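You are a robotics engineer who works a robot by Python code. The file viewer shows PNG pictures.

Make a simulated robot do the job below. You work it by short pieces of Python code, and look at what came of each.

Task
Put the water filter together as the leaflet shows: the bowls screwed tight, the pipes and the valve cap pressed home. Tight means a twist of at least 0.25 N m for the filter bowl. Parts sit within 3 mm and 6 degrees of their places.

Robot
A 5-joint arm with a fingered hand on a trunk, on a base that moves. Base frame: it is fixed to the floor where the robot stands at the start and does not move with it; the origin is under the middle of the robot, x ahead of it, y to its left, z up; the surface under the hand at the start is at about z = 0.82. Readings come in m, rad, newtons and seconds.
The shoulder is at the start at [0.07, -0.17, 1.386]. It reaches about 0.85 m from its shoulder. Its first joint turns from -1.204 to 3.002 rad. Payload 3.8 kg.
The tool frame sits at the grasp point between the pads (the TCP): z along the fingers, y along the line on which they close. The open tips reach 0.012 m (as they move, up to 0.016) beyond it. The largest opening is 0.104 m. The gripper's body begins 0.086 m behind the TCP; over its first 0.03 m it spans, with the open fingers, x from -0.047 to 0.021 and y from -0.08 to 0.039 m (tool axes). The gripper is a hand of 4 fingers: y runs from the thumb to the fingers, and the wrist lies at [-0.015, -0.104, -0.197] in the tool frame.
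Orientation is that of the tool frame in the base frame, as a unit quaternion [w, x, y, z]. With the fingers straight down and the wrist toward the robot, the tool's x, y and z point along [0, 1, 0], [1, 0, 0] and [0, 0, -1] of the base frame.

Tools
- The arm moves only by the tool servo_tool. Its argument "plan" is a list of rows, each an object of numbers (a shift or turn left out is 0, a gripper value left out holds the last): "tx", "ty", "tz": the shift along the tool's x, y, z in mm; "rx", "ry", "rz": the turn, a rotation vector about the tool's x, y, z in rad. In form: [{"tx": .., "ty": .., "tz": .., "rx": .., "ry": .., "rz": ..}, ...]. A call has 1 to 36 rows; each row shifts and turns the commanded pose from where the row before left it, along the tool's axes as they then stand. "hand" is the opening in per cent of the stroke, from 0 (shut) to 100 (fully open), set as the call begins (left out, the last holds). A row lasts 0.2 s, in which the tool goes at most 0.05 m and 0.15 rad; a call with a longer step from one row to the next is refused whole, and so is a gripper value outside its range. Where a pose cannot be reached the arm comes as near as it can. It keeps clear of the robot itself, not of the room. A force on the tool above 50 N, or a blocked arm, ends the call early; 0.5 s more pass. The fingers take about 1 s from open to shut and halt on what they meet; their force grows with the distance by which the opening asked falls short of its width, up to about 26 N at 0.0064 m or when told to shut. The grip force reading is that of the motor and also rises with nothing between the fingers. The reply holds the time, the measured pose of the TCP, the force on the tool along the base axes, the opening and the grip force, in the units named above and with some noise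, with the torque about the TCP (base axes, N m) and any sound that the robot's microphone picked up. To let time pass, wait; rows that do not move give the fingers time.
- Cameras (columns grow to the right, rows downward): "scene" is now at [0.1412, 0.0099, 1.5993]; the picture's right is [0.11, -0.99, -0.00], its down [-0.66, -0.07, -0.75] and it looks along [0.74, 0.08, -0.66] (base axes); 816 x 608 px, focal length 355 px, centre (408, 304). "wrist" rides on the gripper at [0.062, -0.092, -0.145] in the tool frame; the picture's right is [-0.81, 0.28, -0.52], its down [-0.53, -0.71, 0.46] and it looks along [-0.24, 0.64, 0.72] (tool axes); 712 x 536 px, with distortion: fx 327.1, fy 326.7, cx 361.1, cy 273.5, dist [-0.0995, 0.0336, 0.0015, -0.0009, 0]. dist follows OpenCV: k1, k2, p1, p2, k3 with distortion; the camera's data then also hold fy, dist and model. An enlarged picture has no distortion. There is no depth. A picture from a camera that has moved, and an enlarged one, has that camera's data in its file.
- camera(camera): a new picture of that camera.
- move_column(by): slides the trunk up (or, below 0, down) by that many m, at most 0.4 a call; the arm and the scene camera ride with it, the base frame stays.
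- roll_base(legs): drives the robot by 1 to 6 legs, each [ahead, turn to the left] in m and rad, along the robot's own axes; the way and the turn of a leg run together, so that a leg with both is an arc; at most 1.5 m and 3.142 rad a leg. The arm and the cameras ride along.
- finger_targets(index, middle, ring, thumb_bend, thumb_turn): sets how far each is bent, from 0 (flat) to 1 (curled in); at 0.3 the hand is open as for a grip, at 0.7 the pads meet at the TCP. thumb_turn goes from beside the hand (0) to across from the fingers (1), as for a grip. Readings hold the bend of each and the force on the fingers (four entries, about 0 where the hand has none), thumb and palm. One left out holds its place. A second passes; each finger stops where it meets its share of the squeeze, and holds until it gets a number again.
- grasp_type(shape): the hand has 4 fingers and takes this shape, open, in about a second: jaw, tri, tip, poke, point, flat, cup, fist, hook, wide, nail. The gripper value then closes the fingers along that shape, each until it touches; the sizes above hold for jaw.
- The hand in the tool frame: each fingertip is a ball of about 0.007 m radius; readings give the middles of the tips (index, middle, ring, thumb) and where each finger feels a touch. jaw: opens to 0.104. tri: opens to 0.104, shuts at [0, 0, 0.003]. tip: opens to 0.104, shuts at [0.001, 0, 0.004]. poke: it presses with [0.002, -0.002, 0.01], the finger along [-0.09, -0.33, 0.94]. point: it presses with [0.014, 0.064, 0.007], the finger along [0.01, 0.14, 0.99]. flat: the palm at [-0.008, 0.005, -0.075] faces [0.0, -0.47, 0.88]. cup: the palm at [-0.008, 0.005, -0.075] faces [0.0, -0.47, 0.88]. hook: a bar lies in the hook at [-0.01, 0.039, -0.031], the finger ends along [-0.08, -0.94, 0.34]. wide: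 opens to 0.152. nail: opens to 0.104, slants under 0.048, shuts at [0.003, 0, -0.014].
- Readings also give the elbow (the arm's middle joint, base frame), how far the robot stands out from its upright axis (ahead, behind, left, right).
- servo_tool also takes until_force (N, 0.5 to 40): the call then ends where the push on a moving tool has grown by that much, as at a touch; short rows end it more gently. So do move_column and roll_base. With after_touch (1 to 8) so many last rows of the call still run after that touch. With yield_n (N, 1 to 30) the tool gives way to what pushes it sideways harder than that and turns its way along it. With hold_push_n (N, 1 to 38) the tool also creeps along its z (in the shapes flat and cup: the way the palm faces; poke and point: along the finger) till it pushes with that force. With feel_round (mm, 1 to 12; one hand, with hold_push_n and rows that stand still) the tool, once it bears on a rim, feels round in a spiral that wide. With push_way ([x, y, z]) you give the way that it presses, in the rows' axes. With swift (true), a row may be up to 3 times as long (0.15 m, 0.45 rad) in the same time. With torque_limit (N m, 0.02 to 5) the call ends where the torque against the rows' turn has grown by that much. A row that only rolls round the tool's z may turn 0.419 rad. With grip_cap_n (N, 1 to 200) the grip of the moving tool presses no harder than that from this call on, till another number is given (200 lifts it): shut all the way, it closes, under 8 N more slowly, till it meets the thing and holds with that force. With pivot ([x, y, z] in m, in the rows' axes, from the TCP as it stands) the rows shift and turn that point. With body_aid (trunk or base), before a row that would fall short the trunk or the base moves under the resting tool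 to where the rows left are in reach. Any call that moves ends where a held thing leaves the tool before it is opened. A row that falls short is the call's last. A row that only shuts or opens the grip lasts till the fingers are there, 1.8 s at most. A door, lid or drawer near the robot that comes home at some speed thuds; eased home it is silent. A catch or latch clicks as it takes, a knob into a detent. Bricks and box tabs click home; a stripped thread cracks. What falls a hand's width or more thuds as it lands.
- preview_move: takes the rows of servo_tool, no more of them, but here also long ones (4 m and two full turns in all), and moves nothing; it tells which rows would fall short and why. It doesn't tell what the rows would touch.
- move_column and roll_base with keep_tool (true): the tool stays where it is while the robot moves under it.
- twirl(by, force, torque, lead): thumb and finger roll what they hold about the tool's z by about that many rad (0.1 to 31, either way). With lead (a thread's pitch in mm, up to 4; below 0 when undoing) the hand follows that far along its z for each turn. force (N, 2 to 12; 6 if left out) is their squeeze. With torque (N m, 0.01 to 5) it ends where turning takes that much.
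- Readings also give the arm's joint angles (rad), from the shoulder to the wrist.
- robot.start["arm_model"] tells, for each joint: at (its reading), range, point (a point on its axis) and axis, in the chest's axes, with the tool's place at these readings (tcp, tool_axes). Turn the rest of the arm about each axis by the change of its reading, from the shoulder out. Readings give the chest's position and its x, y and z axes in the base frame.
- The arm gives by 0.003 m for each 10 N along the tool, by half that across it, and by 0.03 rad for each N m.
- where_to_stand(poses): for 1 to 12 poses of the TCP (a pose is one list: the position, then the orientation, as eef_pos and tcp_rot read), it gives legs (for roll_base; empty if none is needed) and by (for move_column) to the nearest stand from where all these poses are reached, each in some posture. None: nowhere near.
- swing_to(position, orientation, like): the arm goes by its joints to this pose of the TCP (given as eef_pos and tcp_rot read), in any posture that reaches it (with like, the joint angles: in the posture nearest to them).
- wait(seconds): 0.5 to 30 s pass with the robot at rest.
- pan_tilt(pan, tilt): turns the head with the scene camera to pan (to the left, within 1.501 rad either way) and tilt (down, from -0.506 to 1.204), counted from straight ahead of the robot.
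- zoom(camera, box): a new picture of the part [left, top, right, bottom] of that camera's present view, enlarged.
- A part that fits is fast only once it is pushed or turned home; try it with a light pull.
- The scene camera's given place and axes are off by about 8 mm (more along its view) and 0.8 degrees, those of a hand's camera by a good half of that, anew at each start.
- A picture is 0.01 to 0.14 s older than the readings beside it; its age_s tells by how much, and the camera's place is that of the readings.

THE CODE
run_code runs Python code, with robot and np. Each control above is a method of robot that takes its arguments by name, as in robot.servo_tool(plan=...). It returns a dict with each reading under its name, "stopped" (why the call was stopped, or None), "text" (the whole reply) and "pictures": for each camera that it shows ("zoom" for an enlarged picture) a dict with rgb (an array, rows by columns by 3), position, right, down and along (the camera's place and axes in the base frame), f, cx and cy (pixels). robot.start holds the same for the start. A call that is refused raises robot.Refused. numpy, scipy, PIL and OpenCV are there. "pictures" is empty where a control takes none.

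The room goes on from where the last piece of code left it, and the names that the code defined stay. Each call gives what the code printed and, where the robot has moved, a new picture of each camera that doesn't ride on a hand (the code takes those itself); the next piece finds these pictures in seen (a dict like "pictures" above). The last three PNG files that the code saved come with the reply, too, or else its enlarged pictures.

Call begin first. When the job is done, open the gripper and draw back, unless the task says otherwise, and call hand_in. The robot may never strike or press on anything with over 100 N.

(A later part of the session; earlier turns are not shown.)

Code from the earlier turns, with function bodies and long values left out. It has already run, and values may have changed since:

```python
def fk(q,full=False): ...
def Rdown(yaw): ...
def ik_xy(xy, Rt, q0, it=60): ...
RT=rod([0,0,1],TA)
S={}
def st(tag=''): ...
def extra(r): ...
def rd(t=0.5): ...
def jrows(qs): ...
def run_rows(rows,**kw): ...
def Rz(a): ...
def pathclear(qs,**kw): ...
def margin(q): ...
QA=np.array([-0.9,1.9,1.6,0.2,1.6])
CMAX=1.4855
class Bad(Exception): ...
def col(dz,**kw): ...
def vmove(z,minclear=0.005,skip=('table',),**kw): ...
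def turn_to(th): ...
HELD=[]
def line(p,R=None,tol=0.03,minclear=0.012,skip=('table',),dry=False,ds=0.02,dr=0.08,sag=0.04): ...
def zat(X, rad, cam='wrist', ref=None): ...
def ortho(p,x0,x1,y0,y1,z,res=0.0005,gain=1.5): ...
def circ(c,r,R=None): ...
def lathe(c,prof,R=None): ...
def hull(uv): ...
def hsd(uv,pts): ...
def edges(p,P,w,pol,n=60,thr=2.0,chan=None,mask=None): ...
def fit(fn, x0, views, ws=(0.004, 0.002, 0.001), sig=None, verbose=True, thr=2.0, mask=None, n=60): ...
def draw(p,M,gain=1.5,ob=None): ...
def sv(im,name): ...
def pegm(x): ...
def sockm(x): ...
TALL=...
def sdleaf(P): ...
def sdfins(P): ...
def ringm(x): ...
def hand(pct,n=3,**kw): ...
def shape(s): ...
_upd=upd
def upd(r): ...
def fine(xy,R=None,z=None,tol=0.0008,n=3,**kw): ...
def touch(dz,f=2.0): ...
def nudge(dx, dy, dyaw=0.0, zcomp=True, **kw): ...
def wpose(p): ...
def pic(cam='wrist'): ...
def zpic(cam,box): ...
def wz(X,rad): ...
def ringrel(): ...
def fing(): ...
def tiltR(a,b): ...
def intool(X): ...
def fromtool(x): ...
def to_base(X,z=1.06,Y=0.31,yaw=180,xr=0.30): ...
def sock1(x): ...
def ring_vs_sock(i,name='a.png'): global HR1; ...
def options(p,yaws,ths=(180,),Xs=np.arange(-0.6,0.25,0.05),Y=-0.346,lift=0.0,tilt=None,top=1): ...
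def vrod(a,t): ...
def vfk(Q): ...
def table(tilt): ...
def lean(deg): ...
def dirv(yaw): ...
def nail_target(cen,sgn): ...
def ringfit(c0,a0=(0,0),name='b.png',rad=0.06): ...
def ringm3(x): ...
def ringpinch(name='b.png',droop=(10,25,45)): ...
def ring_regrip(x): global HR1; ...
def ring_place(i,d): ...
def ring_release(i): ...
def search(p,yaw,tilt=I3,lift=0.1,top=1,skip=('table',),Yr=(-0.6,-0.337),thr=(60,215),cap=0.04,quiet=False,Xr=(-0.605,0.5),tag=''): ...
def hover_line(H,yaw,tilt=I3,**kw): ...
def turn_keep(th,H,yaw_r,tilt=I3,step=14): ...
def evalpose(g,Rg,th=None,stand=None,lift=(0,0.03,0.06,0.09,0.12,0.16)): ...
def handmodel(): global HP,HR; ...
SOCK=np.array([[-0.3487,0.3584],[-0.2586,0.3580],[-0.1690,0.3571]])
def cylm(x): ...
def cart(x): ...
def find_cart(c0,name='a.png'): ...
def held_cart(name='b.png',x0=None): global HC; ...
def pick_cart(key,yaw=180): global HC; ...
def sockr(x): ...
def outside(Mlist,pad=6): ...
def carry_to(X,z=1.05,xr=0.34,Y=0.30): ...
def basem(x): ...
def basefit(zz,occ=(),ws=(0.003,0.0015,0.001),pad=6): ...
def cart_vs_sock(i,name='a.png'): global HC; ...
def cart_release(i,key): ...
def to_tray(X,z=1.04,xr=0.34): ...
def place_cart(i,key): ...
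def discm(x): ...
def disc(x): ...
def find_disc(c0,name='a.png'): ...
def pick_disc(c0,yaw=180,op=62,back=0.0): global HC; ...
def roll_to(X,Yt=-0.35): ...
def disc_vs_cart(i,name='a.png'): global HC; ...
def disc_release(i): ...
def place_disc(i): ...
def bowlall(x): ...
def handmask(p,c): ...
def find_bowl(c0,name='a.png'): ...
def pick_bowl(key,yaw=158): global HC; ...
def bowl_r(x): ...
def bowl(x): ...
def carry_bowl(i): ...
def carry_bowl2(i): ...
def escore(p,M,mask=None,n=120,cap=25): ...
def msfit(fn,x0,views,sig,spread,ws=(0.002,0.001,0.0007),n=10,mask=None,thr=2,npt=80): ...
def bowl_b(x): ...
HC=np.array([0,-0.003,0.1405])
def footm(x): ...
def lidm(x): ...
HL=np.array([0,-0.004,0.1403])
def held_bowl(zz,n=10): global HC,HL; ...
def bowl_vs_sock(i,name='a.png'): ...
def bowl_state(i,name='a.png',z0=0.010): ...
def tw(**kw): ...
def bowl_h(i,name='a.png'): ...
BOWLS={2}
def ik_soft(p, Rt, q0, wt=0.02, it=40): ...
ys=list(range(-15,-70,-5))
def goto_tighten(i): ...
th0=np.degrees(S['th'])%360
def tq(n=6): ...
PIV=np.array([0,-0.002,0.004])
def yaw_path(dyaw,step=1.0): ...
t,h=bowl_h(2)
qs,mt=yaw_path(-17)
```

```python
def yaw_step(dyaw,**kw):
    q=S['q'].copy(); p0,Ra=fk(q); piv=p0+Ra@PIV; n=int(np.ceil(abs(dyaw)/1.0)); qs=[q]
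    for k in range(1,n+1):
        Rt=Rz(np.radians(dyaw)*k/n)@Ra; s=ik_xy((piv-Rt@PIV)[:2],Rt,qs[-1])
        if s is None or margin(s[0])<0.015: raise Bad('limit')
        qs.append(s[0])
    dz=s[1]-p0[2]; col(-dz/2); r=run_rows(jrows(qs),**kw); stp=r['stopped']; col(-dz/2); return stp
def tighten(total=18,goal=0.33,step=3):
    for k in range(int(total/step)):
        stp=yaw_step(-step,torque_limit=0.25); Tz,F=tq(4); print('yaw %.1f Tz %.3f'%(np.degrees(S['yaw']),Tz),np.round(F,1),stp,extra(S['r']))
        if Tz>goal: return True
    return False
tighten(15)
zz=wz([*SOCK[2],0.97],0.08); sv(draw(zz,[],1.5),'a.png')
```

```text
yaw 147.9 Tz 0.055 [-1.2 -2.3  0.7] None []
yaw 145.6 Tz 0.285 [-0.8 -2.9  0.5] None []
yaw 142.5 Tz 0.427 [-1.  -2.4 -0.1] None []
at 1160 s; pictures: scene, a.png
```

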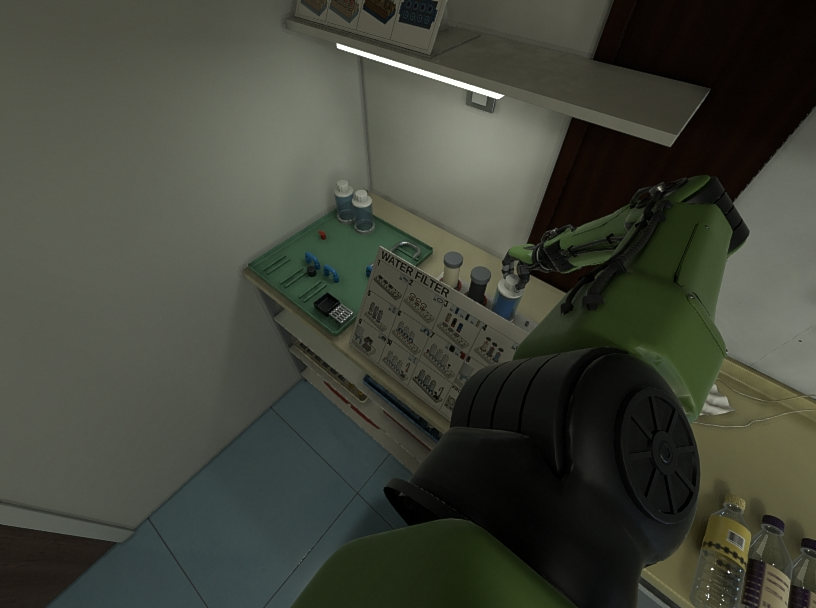

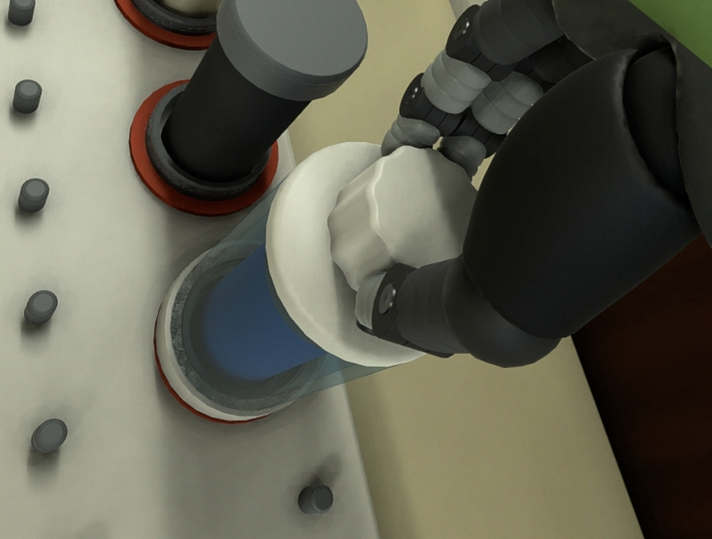

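```python
KNOWN=set(robot.start.keys())|{'mean force','touch','fingers rolled','strokes'}
def upd(r):
    _upd(r); handmodel()
    for k in r:
        if k not in KNOWN: print('   >>',k,':',r[k])
    return r
print(tq(6)); hand(50,5); st()
def leave_bowl(i):
    vmove(min(1.03,S['p'][2]+CMAX-S['c'][2])); line((S['p'][0],S['p'][1],1.042),165,minclear=0.005); t,h=bowl_h(i,'c.png')
    TALL['s%d'%i]=(tuple(SOCK[i]),0.034,0.99); TALL['k%d'%i]=(tuple(SOCK[i]),0.02,1.015)
leave_bowl(2)
to_tray(-0.49,z=1.055)
def find_bowl(c0,name='a.png'):
    rd(); zz=wz([c0[0],c0[1],0.91],0.085)
    fn=lambda x:footm(x)+lidm(x)
    x=msfit(fn,[c0[0],c0[1],0.8265],[zz],[.01,.01,.0003],np.array([0.002,0.002,0]),mask=handmask,ws=(0.003,0.0015,0.001),n=8); sv(draw(zz,fn(x),1.5),name); return x
def pick_bowl(key,yaw=158):
    global HC,HL
    c0=TALL[key][0]; hand(50,4); line((c0[0],c0[1]-0.06,1.02),yaw); line((c0[0],c0[1],1.015),yaw); TALL.pop(key); vmove(0.998); x=find_bowl(c0)
    d=x[:2]-S['p'][:2]+0.002*dirv(yaw); print(d); nudge(*d)
    touch(S['p'][2]-0.9660,3); st()
    if S['p'][2]>0.970: raise Bad('touched')
    hand(0,8,grip_cap_n=14); rd(); st(); fing(); HC=intool([*(S['p'][:2]-0.002*dirv(yaw)),0.8265]); HL=HC.copy(); col(0.03); rd(); st()
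    HELD[:]=[(np.array([0,0,z]),0.0356) for z in np.linspace(0.04,HC[2]-0.033,4)]+[(np.array([0.029*np.cos(a),0.029*np.sin(a),HC[2]-0.007]),0.007) for a in np.arange(8)*np.pi/4]
    zz=wz(S['p']-[0,0,0.06],0.085); f,l=held_bowl(zz); sv(draw(zz,footm(f)+lidm(l),1.5),'b.png')
pick_bowl('bowl2')
```

```text
(np.float64(0.4566666666666667), array([-0.885 , -1.3809,  0.455 ]))
   >> joints allow a turn about the tool's z of : [0.175, 0.0]
 p [-171.2  359.  1004.4] yaw 141.7 tilt 0.2 F [-0.12, 0.39, 0.07] T [0.01, 0.0, 0.0] open 0.0515 gf 0.2 | chest [ 0.099 -0.346  1.464] th -179.3 q [-0.99  1.45  1.13  0.05  2.01] 
   >> joints allow a turn about the tool's z of : [0.0, 0.0]
fit [ 0.98 -1.62 -0.05] n 195 med 0.17 mm inl 0.95
height by lid 2.0 (14.4) by foot 2.4 (21.6)
   >> joints allow a turn about the tool's z of : [0.0, 0.0]
   >> joints allow a turn about the tool's z of : [0.0, 0.0]
   >> joints allow a turn about the tool's z of : [0.0, 0.0]
   >> joints allow a turn about the tool's z of : [0.0, 0.0]
   >> joints allow a turn about the tool's z of : [0.0, 0.0]
   >> joints allow a turn about the tool's z of : [0.0, 0.0]
   >> joints allow a turn about the tool's z of : [0.0, 0.0]
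msfit [-763.73  415.11  826.5 ] score 38.2
[-0.0039 -0.0015]
   >> joints allow a turn about the tool's z of : [0.0, 0.0]
 p [-766.   415.9  966.6] yaw 158.0 tilt 0.3 F [-0.5, 0.4, -0.1] T [-0.07, -0.03, 0.05] open 0.0515 gf 0.1 | chest [-0.472 -0.354  1.312] th -179.1 q [-0.97  1.58  0.68  0.65  1.91] 
   >> joints allow a turn about the tool's z of : [0.0, 0.0]
 p [-765.9  415.9  966.5] yaw 158.0 tilt 0.3 F [-0.08, 0.02, 0.52] T [-0.01, -0.05, 0.01] open 0.0317 gf 13.7 | chest [-0.472 -0.353  1.312] th -179.1 q [-0.97  1.58  0.68  0.65  1.91] 
  touch [[0.0054, 0.0176, 0.0034], [-0.0064, 0.0178, 0.0039], None, [0.0003, -0.0199, 0.0025]] ff [5.8, 7.2, 0.1, 0.0, 12.7, 0.0] tips [[9.0, 22.5, 3.8], [-9.5, 22.4, 4.3], [-25.1, -4.2, -65.8], [0.7, -24.0, 3.4]]
 p [-765.5  417.1  994.9] yaw 158.2 tilt 0.6 F [-0.33, -0.04, -1.22] T [0.03, 0.04, 0.04] open 0.0316 gf 14.3 | chest [-0.473 -0.353  1.338] th -179.1 q [-0.97  1.59  0.67  0.67  1.92] 
msfit [-763.15  415.04  855.02] score 32.3
msfit [-763.01  416.76  855.33] score 12.7
HC [ -0.0893  -2.0847 139.9036] lid-foot [0.1377 1.719  0.3114]
at 1196 s; pictures: scene, c.png, a.png, b.png
```

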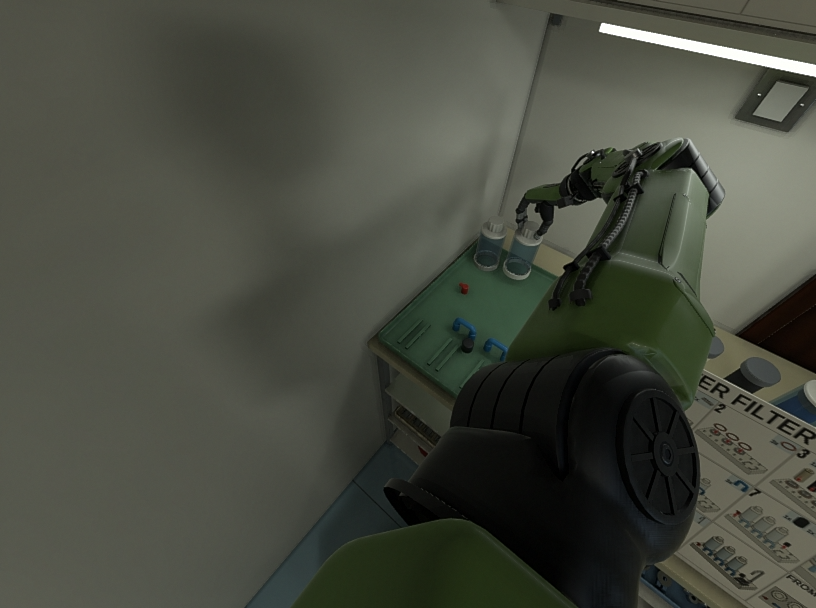

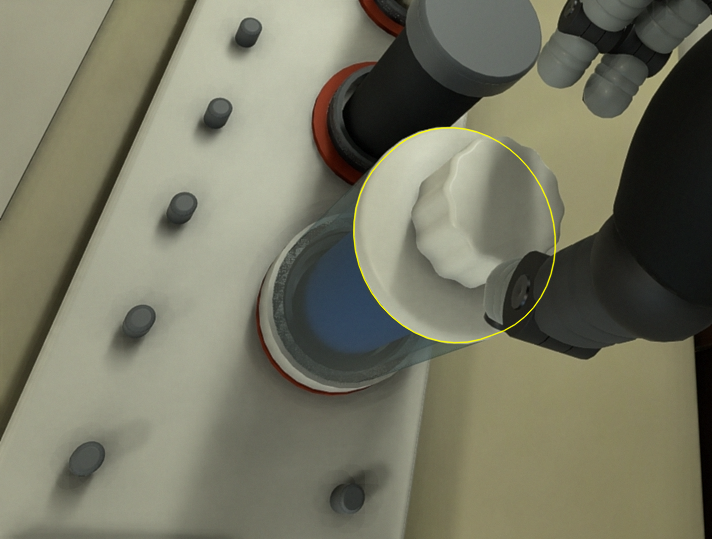

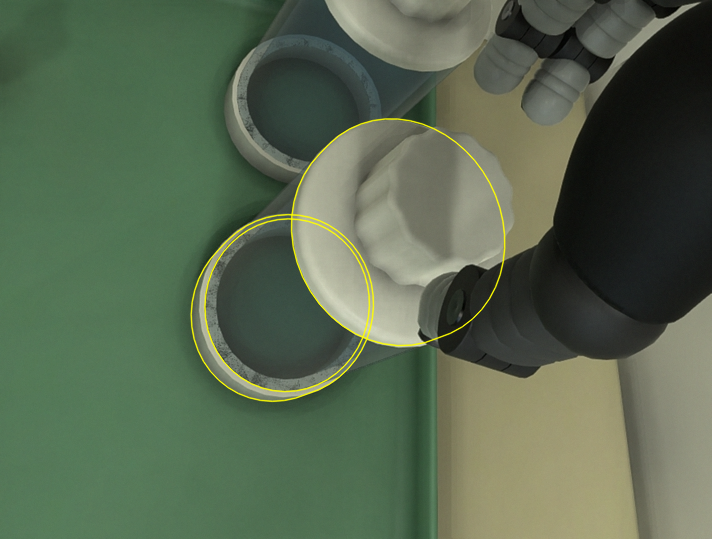

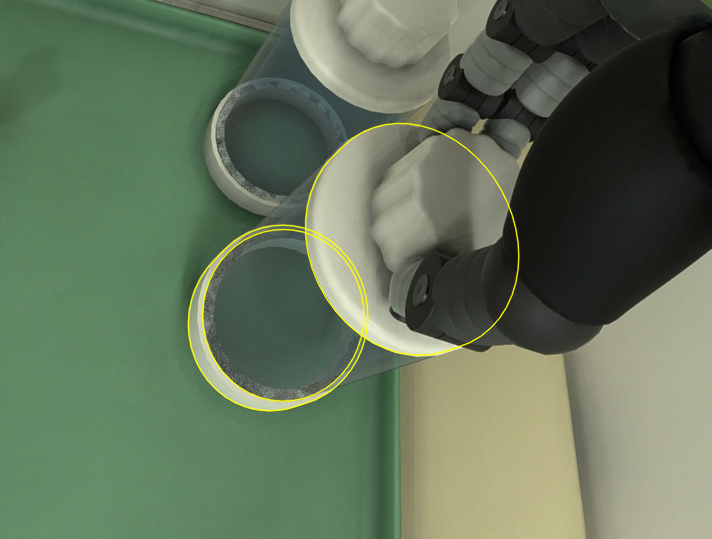

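```python
KNOWN.add("joints allow a turn about the tool's z of")
def carry_bowl(i):
    vmove(1.02,minclear=0.0); line((S['p'][0]+0.01,0.32,1.03),158,minclear=0.005); roll_to(-0.25)
    line((S['c'][0]-0.44,0.33,1.06),160); vmove(min(1.135,S['p'][2]+CMAX-S['c'][2])); line((S['c'][0]-0.45,0.335,1.137),160,tol=0.02)
    roll_to(SOCK[i,0]+0.425)
    print(line((*(SOCK[i]-(S['R']@HC)[:2]),1.137),158,tol=0.01,minclear=0.008)); st()
def set_bowl(i):
    d=bowl_vs_sock(i); TALL.pop('s%d'%i); nudge(d[0],d[1]); d=bowl_vs_sock(i)
    if np.hypot(*d[:2])>0.001: nudge(d[0],d[1])
    touch(-d[2]-0.022,2.5); st()
    if S['r']['stopped']: raise Bad('touch on the way down')
    d=bowl_vs_sock(i)
    if np.hypot(*d[:2])>0.0005: nudge(d[0],d[1])
    touch(0.018,3); st(); d=bowl_vs_sock(i,'b.png'); return d
carry_bowl(1); d=set_bowl(1)
```

```text
(0.0192, 'tall', 46)
 p [-262.3  358.8 1135.9] yaw 158.2 tilt 0.3 F [-0.5, 0.3, -0.5] T [-0.04, 0.02, -0.02] open 0.0304 gf 13.7 | chest [ 0.169 -0.351  1.448] th 179.7 q [-1.03  1.88  0.89  0.45  2.2 ] 
msfit [-260.67  358.31  996.15] score 24.0
msfit [-259.14  358.39  996.5 ] score 10.9
HC [ -0.4515  -1.15   139.3516] lid-foot [1.535  0.077  0.3514]
fit [ 1.15 -1.59 -0.03] n 202 med 0.10 mm inl 0.97
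sock-foot [   1.158    -1.304  -134.6823]
msfit [-259.07  356.11  998.06] score 23.1
msfit [-257.28  356.75  998.08] score 11.1
HC [ -0.4828  -1.3725 138.645 ] lid-foot [1.793  0.6366 0.024 ]
fit [ 1.01 -2.57  0.  ] n 201 med 0.12 mm inl 0.98
sock-foot [  -0.5861   -0.0835 -136.5547]
 p [-262.   356.8 1022. ] yaw 158.2 tilt 0.3 F [-0.3, 0.4, -1.5] T [0.03, 0.0, 0.0] open 0.0299 gf 13.5 | chest [ 0.169 -0.351  1.336] th 179.7 q [-1.03  1.88  0.9   0.44  2.2 ] 
msfit [-260.63  354.38  883.87] score 20.6
msfit [-259.06  356.05  883.79] score 11.9
HC [  0.9642  -2.266  138.0385] lid-foot [ 1.5687  1.673  -0.0799]
fit [-0.47 -2.3  -0.01] n 197 med 0.11 mm inl 0.99
sock-foot [ -0.505    1.9235 -22.377 ]
 p [-261.6  356.9 1010.9] yaw 158.2 tilt 0.3 F [0.3, 1.8, -2.8] T [0.01, -0.07, -0.04] open 0.0306 gf 14.3 | chest [ 0.171 -0.351  1.321] th 179.7 q [-1.03  1.88  0.9   0.45  2.2 ] STOP:the force on the tool changed by as much as was asked; the commanded pose is now the measured one
msfit [-258.93  355.82  872.58] score 21.6
msfit [-258.56  355.68  872.45] score 12.0
HC [ -0.674   -3.0048 138.32  ] lid-foot [ 0.3747 -0.1406 -0.1269]
fit [ 1.46 -1.91 -0.05] n 177 med 0.15 mm inl 0.93
sock-foot [ -0.2663   0.8659 -11.1271]
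at 1237 s; pictures: scene, a.png, b.png
```

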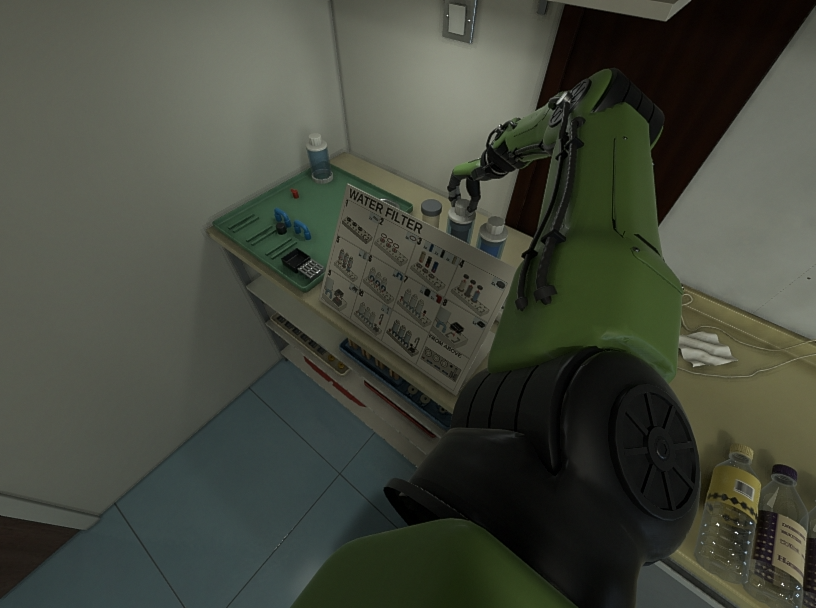

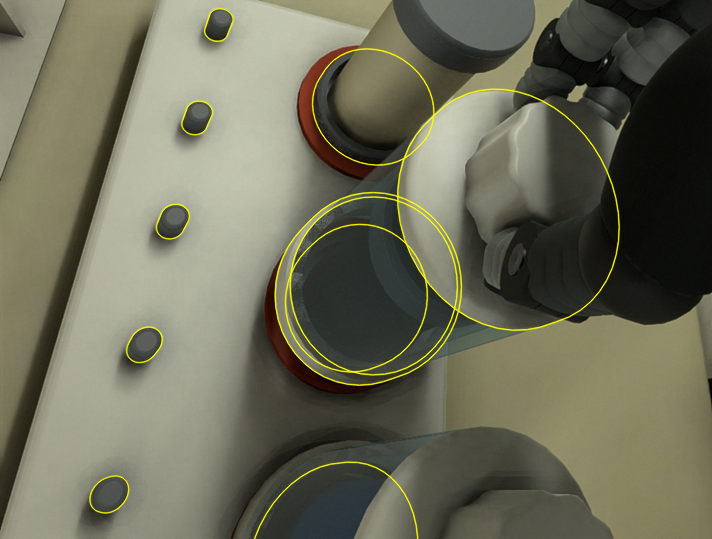

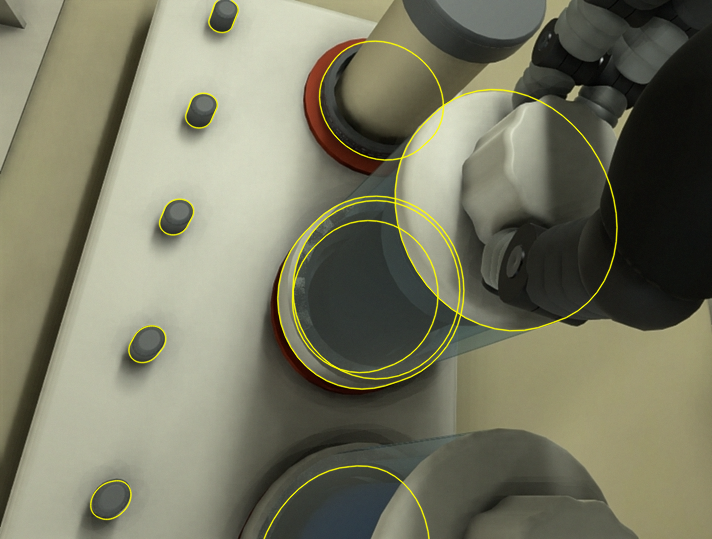

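```python
def run_down(i):
    hand(48,5); HELD[:]=[]; BOWLS.add(i); col(0.035); shape('tip'); hand(48,5)
    t,h=bowl_h(i); nudge(*(t[:2]-fromtool([0,-0.0005,0.004])[:2])); touch(S['p'][2]-1.010,3); st()
    for k in range(6):
        r=tw(by=4.0,force=8); t,h=bowl_h(i,'b.png')
        if r['stopped']: break
        if k in (1,2): col(-0.002)
    return h
h=run_down(1)
```

```text
fit [ 2.3  -1.57 -0.06] n 191 med 0.13 mm inl 0.97
height by lid 8.6 (13.1) by foot 9.0 (18.6)
 p [-260.7  357.5 1011.4] yaw 158.2 tilt 0.3 F [0.2, -0.8, 0.0] T [0.0, -0.02, -0.01] open 0.0492 gf 0.1 | chest [ 0.17  -0.351  1.325] th 179.7 q [-1.03  1.88  0.9   0.44  2.19] 
{'stopped': None, 'time_s': 1264.8, 'mean force': [0.35, 0.1, 0.07], 'torque': [0.02, 0.01, -0.02], 'opening': 0.0383, 'fingers rolled': 3.979, 'strokes': 7} [] ['fingers rolled', 'strokes']
fit [ 0.35 -1.2  -0.04] n 197 med 0.10 mm inl 0.99
height by lid 7.0 (12.6) by foot 7.0 (19.7)
{'stopped': None, 'time_s': 1282.3, 'mean force': [0.02, 0.13, -0.07], 'torque': [0.0, -0.01, -0.01], 'opening': 0.0324, 'fingers rolled': 4.032, 'strokes': 7} [] ['fingers rolled', 'strokes']
fit [ 0.34 -1.18 -0.04] n 198 med 0.11 mm inl 0.98
height by lid 4.8 (12.6) by foot 4.6 (18.9)
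{'stopped': None, 'time_s': 1300.5, 'mean force': [-0.05, 0.26, 0.15], 'torque': [-0.01, -0.02, -0.02], 'opening': 0.0323, 'fingers rolled': 4.032, 'strokes': 7} [] ['fingers rolled', 'strokes']
fit [ 0.07 -0.05 -0.05] n 197 med 0.13 mm inl 0.98
height by lid 2.6 (12.4) by foot 2.6 (18.6)
{'stopped': 'it turns too hard, or the strokes slip, at about 0.50 N m', 'time_s': 1314.7, 'mean force': [0.98, 0.11, 0.58], 'torque': [0.02, 0.01, -0.07], 'opening': 0.0437, 'fingers rolled': 2.705, 'strokes': 5} [] ['fingers rolled', 'strokes']
fit [ 1.47 -1.23 -0.07] n 197 med 0.15 mm inl 0.95
height by lid 1.8 (11.6) by foot 2.0 (19.0)
at 1315 s; pictures: scene, a.png, b.png
```

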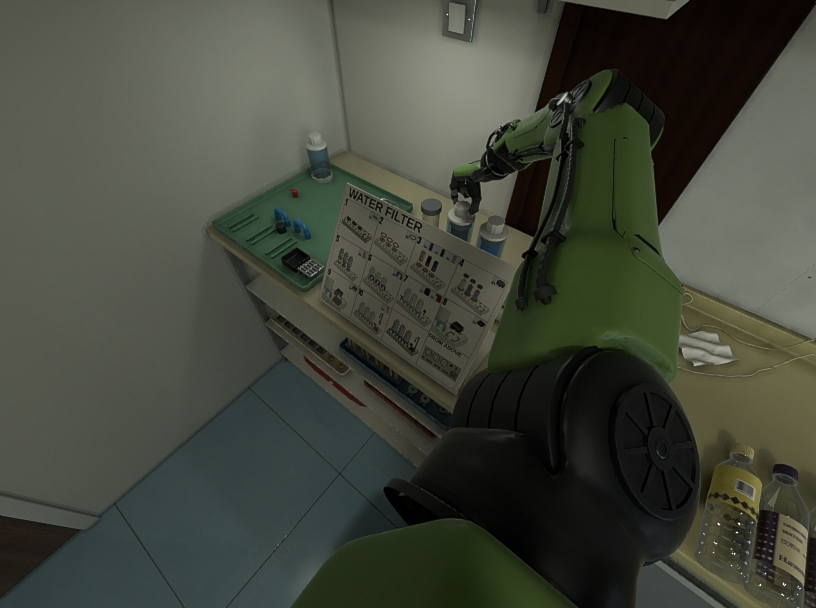

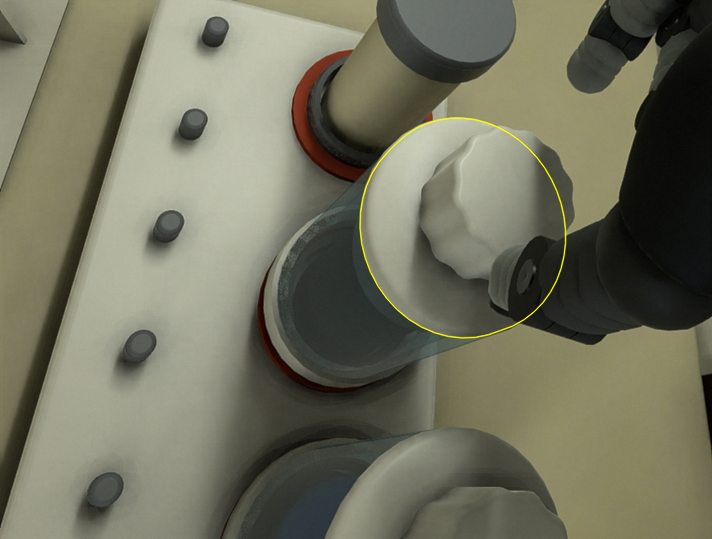

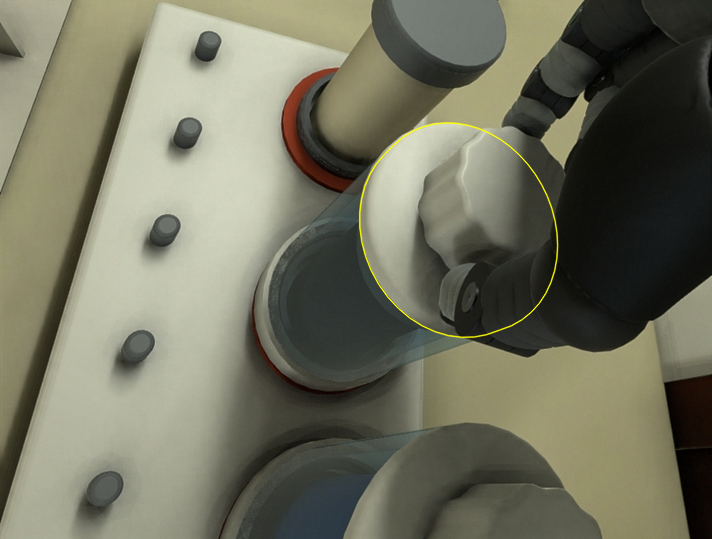

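```python
def verify_tight(i):
    hand(50,4); TALL['s%d'%i]=(tuple(SOCK[i]),0.034,0.99); col(0.045); shape('tri'); hand(50,4)
    t,h=goto_tighten(i); th0=np.degrees(S['th'])%360
    line((S['p'][0],S['p'][1],1.03),th0-30,minclear=0.005); t,h=bowl_h(i); nudge(*(t[:2]-fromtool(PIV)[:2])); touch(S['p'][2]-1.0045,3); st()
    hand(0,8,grip_cap_n=200); fing(); print(tq(3))
    ok=tighten(15,goal=0.33,step=2.5); print('tight',ok,tq(5)); hand(50,5); return ok
ok=verify_tight(1)
if ok: leave_bowl(1)
```

```text
p [-257.1  356.8 1044.9] yaw 164.6 tilt 0.1 F [0.4, -0.3, -0.4] T [-0.03, 0.0, -0.02] open 0.0513 gf 0.0 | chest [ 0.003 -0.35   1.478] th 179.3 q [-0.92  1.44  0.96  0.45  1.65] 
fit [ 1.61 -0.81 -0.02] n 197 med 0.08 mm inl 0.99
height by lid 1.6 (12.9) by foot 1.8 (17.5)
fit [-0.4  -1.63  0.03] n 197 med 0.11 mm inl 0.97
height by lid 1.6 (12.9) by foot 2.0 (17.5)
 p [-262.5  356.8 1004.9] yaw 149.8 tilt 0.4 F [0.6, 0.1, 0.5] T [0.01, 0.01, 0.03] open 0.0513 gf 0.0 | chest [ 0.003 -0.349  1.454] th 179.3 q [-0.95  1.44  1.08  0.18  1.86] 
  touch [[0.0076, 0.017, 0.004], [-0.0089, 0.0176, 0.0032], None, [-0.0003, -0.0197, 0.0032]] ff [11.8, 11.6, 0.0, 0.1, 24.5, 0.0] tips [[9.4, 19.9, 4.2], [-8.3, 21.8, 2.7], [-25.2, -4.7, -64.6], [-0.2, -24.2, 3.0]]
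(np.float64(0.03666666666666667), array([ 0.0056, -2.2641, -0.19  ]))
yaw 147.4 Tz 0.145 [-1.2 -2.3  1. ] None []
yaw 145.2 Tz 0.270 [-0.  -0.9  0.7] None []
yaw 142.7 Tz 0.468 [-0.7 -0.7  0.4] None []
tight True (np.float64(0.5599999999999999), array([ 0.0093, -0.4641,  1.036 ]))
Traceback (most recent call last):
  File "code122", line 9, in <module>
    if ok: leave_bowl(1)
           ~~~~~~~~~~^^^
  File "code119", line 10, in leave_bowl
    vmove(min(1.03,S['p'][2]+CMAX-S['c'][2])); line((S['p'][0],S['p'][1],1.042),165,minclear=0.005); t,h=bowl_h(i,'c.png')
    ~~~~~^^^^^^^^^^^^^^^^^^^^^^^^^^^^^^^^^^^^
  File "code22", line 55, in vmove
    if w[0]<minclear: raise Bad('clearance %s'%(w,))
                      ^^^^^^^^^^^^^^^^^^^^^^^^^^^^^^
Bad: clearance (0.0049, 'tall', 12)
at 1361 s; pictures: scene, a.png
```

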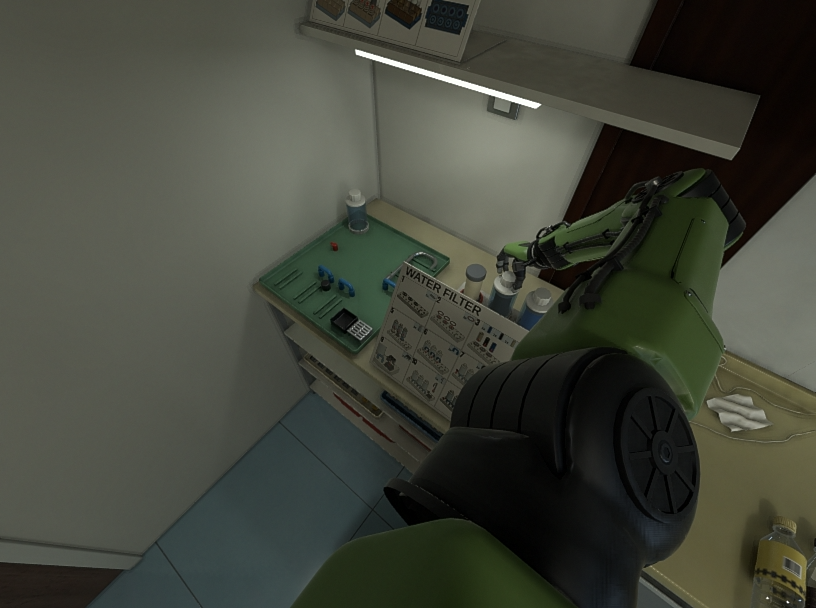

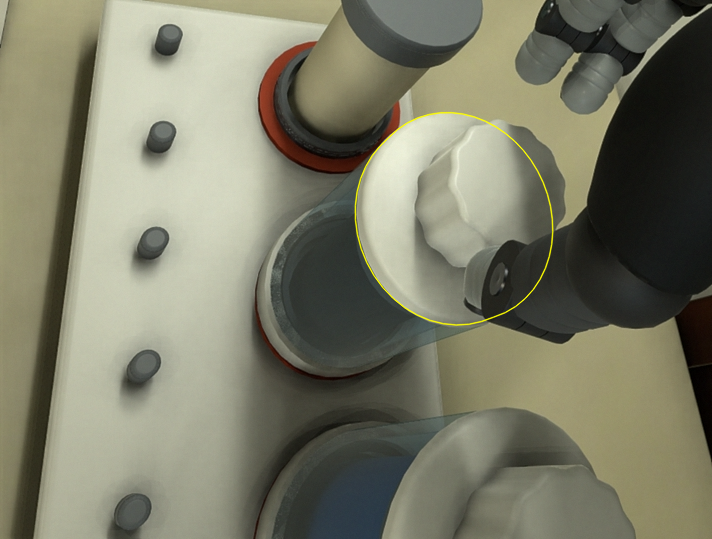

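```python
def leave_bowl(i):
    col(min(1.03-S['p'][2],CMAX-S['c'][2])); line((S['p'][0],S['p'][1],1.042),165,minclear=0.004); t,h=bowl_h(i,'c.png')
    TALL['s%d'%i]=(tuple(SOCK[i]),0.034,0.99); TALL['k%d'%i]=(tuple(SOCK[i]),0.02,1.015)
leave_bowl(1)
line((S['c'][0]-0.31,0.30,1.05),170); roll_to(-0.555); st()
pick_bowl('bowl1')
```

```text
fit [ 0.98 -2.37 -0.04] n 197 med 0.09 mm inl 0.98
height by lid 1.4 (13.2) by foot 2.0 (18.0)
 p [-858.2  306.5 1044.6] yaw 169.7 tilt 0.2 F [-0.6, 0.5, -0.1] T [-0.03, -0.03, -0.02] open 0.0515 gf 0.1 | chest [-0.551 -0.345  1.485] th 179.0 q [-0.92  1.5   1.18  0.3   1.63] 
msfit [-852.7   416.04  826.52] score 38.4
[-0.0004 -0.0007]
 p [-856.4  417.1  967.2] yaw 158.1 tilt 0.1 F [-0.1, 0.2, 0.6] T [0.0, 0.01, 0.0] open 0.0515 gf 0.1 | chest [-0.555 -0.346  1.314] th 179.0 q [-0.97  1.63  0.76  0.59  1.92] 
 p [-855.1  417.4  967.2] yaw 158.0 tilt 0.1 F [0.01, 0.22, -0.17] T [0.02, 0.02, 0.0] open 0.0323 gf 13.4 | chest [-0.555 -0.346  1.315] th 179.0 q [-0.97  1.63  0.76  0.59  1.92] 
  touch [[0.0068, 0.0166, 0.004], [-0.0068, 0.0181, 0.0028], None, [-0.0001, -0.0217, 0.0028]] ff [6.4, 5.9, 0.0, 0.1, 12.5, 0.0] tips [[10.5, 21.7, 4.7], [-9.6, 22.0, 2.7], [-24.8, -5.1, -65.4], [-0.7, -25.9, 3.1]]
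 p [-854.9  416.1  997.2] yaw 158.1 tilt 0.1 F [-0.06, 0.14, -0.91] T [0.0, 0.0, 0.0] open 0.0321 gf 14.1 | chest [-0.553 -0.345  1.344] th 179.0 q [-0.97  1.63  0.76  0.6   1.92] 
msfit [-852.4   415.87  856.64] score 29.9
msfit [-851.8   415.17  856.98] score 10.5
HC [ -0.9117  -2.1976 140.5588] lid-foot [ 0.6076 -0.7009  0.3398]
at 1392 s; pictures: scene, c.png, a.png, b.png
```

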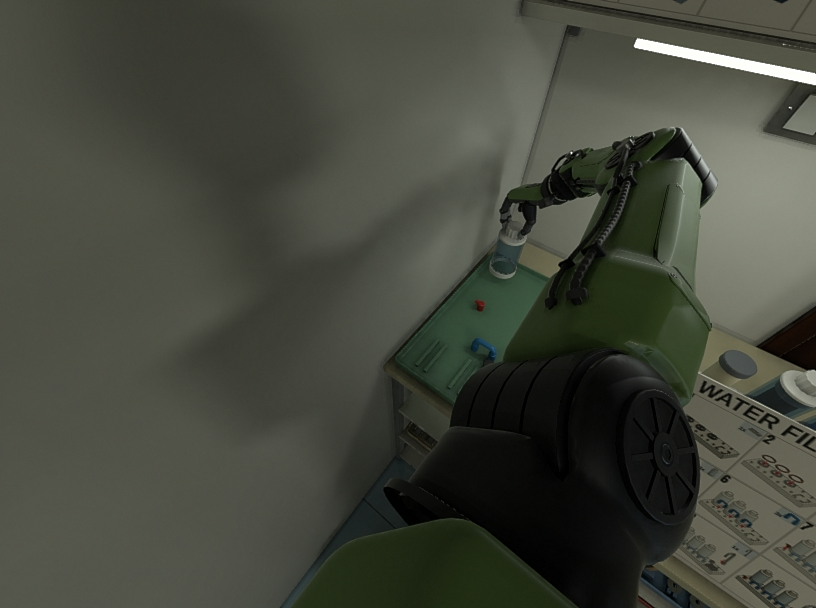

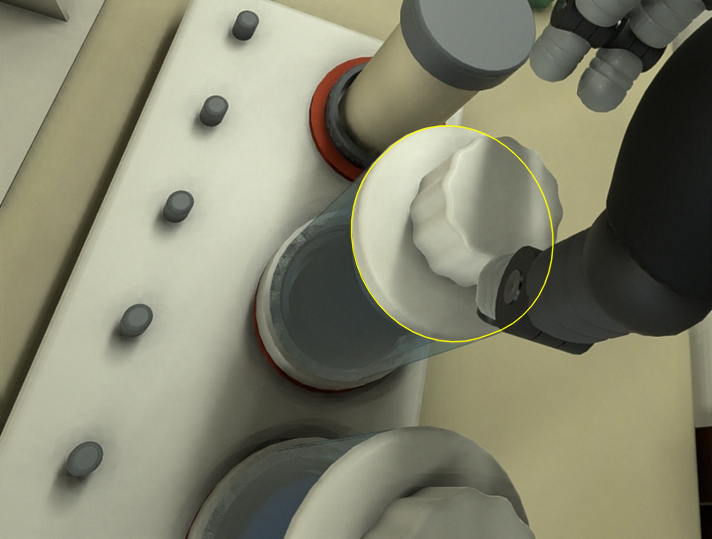

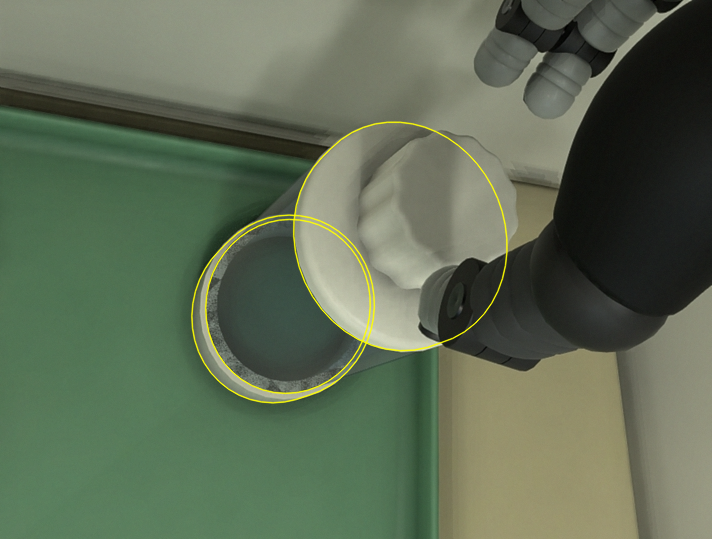

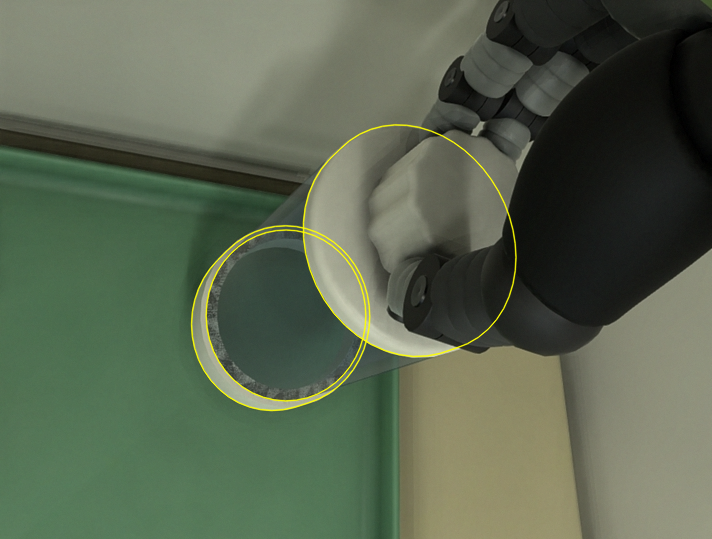

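```python
carry_bowl(0); d=set_bowl(0)
```

```text
(0.0173, 'tall', 46)
 p [-354.3  357.3 1137. ] yaw 158.4 tilt 0.1 F [0.2, -0.2, -0.5] T [0.0, 0.01, 0.01] open 0.029 gf 13.8 | chest [ 0.078 -0.35   1.454] th -179.9 q [-1.03  1.87  0.9   0.43  2.19] 
msfit [-350.28  355.08  997.26] score 16.9
msfit [-350.19  356.39  997.37] score 11.8
HC [  0.6405  -3.9127 140.1492] lid-foot [0.0872 1.3076 0.1102]
fit [-0.15 -1.29  0.01] n 117 med 0.08 mm inl 0.96
sock-foot [  -0.1311    2.8969 -135.7424]
msfit [-349.83  360.29  996.89] score 22.3
msfit [-349.62  360.03  997.45] score 11.5
HC [ -1.5438  -3.1015 140.5178] lid-foot [ 0.2082 -0.2557  0.5629]
fit [ 0.21 -1.43  0.01] n 117 med 0.07 mm inl 0.95
sock-foot [  -0.2188   -2.4467 -135.3739]
 p [-354.6  358.5 1023.5] yaw 158.3 tilt 0.1 F [-1.1, 0.2, -0.9] T [0.04, 0.02, 0.02] open 0.029 gf 13.9 | chest [ 0.078 -0.349  1.339] th -179.9 q [-1.03  1.87  0.9   0.44  2.19] 
msfit [-349.43  356.54  883.2 ] score 19.1
msfit [-350.86  358.27  883.21] score 11.5
HC [ -0.5389  -4.6763 140.5154] lid-foot [-1.435   1.7303  0.015 ]
fit [ 0.3  -1.33 -0.  ] n 62 med 0.36 mm inl 0.68
sock-foot [ -0.528    1.4086 -21.6957]
 p [-352.7  358.7 1012.1] yaw 158.3 tilt 0.1 F [0.3, 1.0, -2.7] T [0.01, -0.01, 0.01] open 0.029 gf 13.6 | chest [ 0.077 -0.349  1.327] th -179.9 q [-1.03  1.87  0.89  0.44  2.19] STOP:the force on the tool changed by as much as was asked; the commanded pose is now the measured one
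msfit [-349.08  357.72  871.5 ] score 20.8
msfit [-348.74  357.74  871.47] score 11.8
HC [ -0.5745  -3.7396 140.4012] lid-foot [ 0.3316  0.0193 -0.0294]
fit [ 0.77 -1.25 -0.03] n 103 med 0.10 mm inl 1.00
sock-foot [ -0.4109   0.2982 -10.0321]
at 1435 s; pictures: scene, a.png, b.png
```

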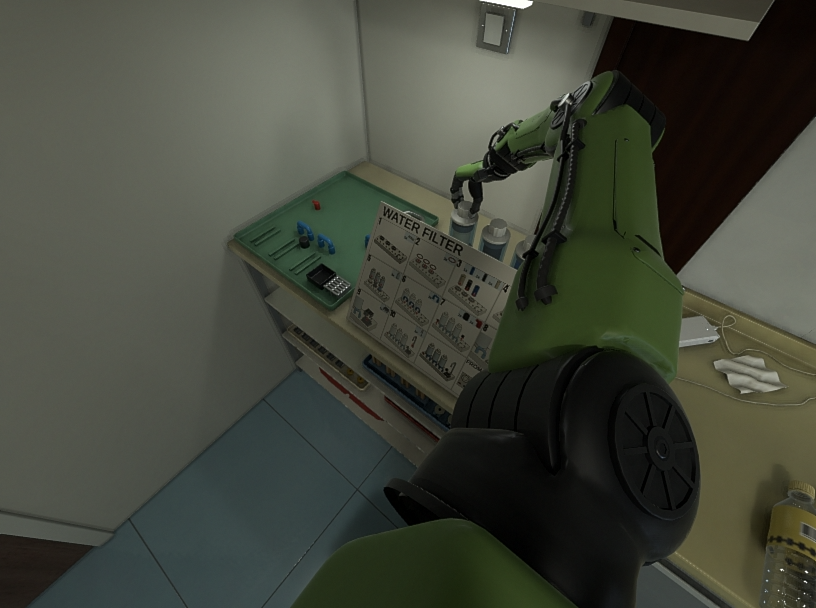

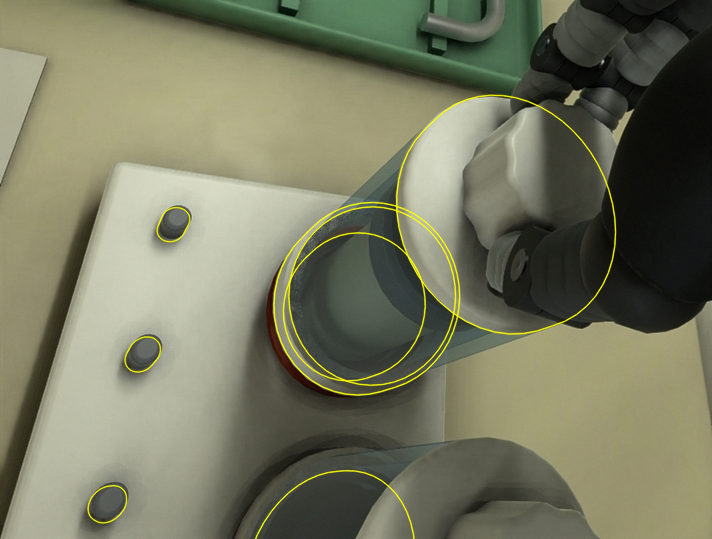

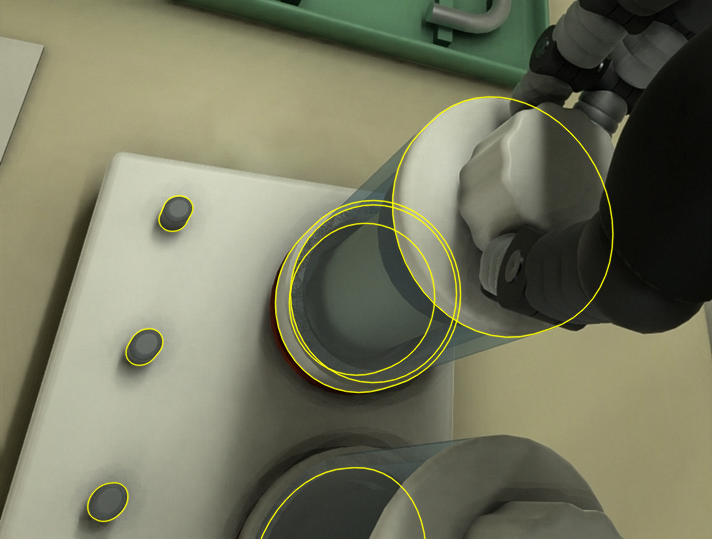

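```python
h=run_down(0)
if h<0.003:
    ok=verify_tight(0)
    if ok: leave_bowl(0)
```

```text
fit [ 0.07 -1.39  0.01] n 102 med 0.06 mm inl 1.00
height by lid 9.0 (12.0) by foot 9.6 (19.0)
 p [-350.2  358.6 1009.4] yaw 158.3 tilt 0.1 F [-0.5, 0.1, 1.1] T [0.02, -0.04, 0.03] open 0.049 gf 0.1 | chest [ 0.079 -0.35   1.327] th -179.9 q [-1.03  1.87  0.9   0.43  2.19] 
{'stopped': None, 'time_s': 1463.3, 'mean force': [0.19, 0.11, 0.38], 'torque': [-0.03, 0.01, 0.01], 'opening': 0.0394, 'fingers rolled': 3.979, 'strokes': 7} [] ['fingers rolled', 'strokes']
fit [ 0.52 -1.73  0.03] n 104 med 0.08 mm inl 1.00
height by lid 7.8 (11.5) by foot 7.6 (18.8)
{'stopped': None, 'time_s': 1481.1, 'mean force': [0.29, 0.56, 0.03], 'torque': [0.02, -0.01, 0.0], 'opening': 0.0353, 'fingers rolled': 3.997, 'strokes': 7} [] ['fingers rolled', 'strokes']
fit [ 0.54 -1.76  0.03] n 104 med 0.09 mm inl 0.99
height by lid 5.4 (11.2) by foot 5.4 (18.1)
{'stopped': None, 'time_s': 1499.2, 'mean force': [0.16, 0.4, 0.11], 'torque': [0.02, 0.04, 0.01], 'opening': 0.037, 'fingers rolled': 3.979, 'strokes': 7} [] ['fingers rolled', 'strokes']
fit [-0.16 -1.11  0.02] n 107 med 0.09 mm inl 0.99
height by lid 3.0 (11.0) by foot 3.0 (16.7)
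{'stopped': 'it turns too hard, or the strokes slip, at about 0.54 N m', 'time_s': 1511.6, 'mean force': [0.69, 0.05, 0.24], 'torque': [-0.01, 0.0, 0.02], 'opening': 0.0433, 'fingers rolled': 2.321, 'strokes': 4} [] ['fingers rolled', 'strokes']
fit [ 0.16 -0.62  0.  ] n 108 med 0.20 mm inl 0.93
height by lid 1.8 (8.6) by foot 1.4 (15.9)
 p [-348.3  358.8 1044.7] yaw 165.0 tilt 0.2 F [0.2, 0.6, -0.2] T [0.0, 0.03, -0.03] open 0.0521 gf 0.0 | chest [-0.085 -0.35   1.478] th -179.7 q [-0.92  1.43  0.92  0.48  1.64] 
fit [ 0.25 -0.64 -0.  ] n 107 med 0.15 mm inl 1.00
height by lid 1.2 (12.8) by foot 1.0 (15.7)
fit [ 0.28 -0.68  0.  ] n 100 med 0.10 mm inl 1.00
height by lid 1.6 (10.9) by foot 1.6 (17.3)
 p [-353.1  359.5 1003.4] yaw 150.5 tilt 0.2 F [-0.2, 0.0, -0.2] T [-0.01, -0.03, -0.01] open 0.0521 gf 0.1 | chest [-0.086 -0.35   1.454] th -179.7 q [-0.95  1.43  1.04  0.22  1.86] 
  touch [[0.0064, 0.0163, 0.0035], [-0.0081, 0.0176, 0.0042], None, [-0.0007, -0.0203, 0.0031]] ff [7.7, 10.2, 0.0, 0.0, 17.5, 0.0] tips [[8.7, 20.8, 3.6], [-9.1, 22.1, 3.7], [-24.5, -5.1, -64.4], [0.2, -25.2, 2.9]]
(np.float64(0.006666666666666667), array([ 0.5074, -0.6823,  0.1267]))
yaw 148.1 Tz 0.062 [-0.  -1.1 -0. ] None []
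yaw 145.7 Tz 0.263 [-0.2 -0.7 -0.1] None []
yaw 143.6 Tz 0.443 [-0.5 -2.8 -0.2] None []
tight True (np.float64(0.47000000000000003), array([-0.2129, -2.51  ,  0.09  ]))
fit [ 2.45 -0.42 -0.01] n 105 med 0.11 mm inl 0.99
height by lid 1.0 (12.4) by foot 1.4 (16.7)
at 1564 s; pictures: scene, b.png, a.png, c.png
```

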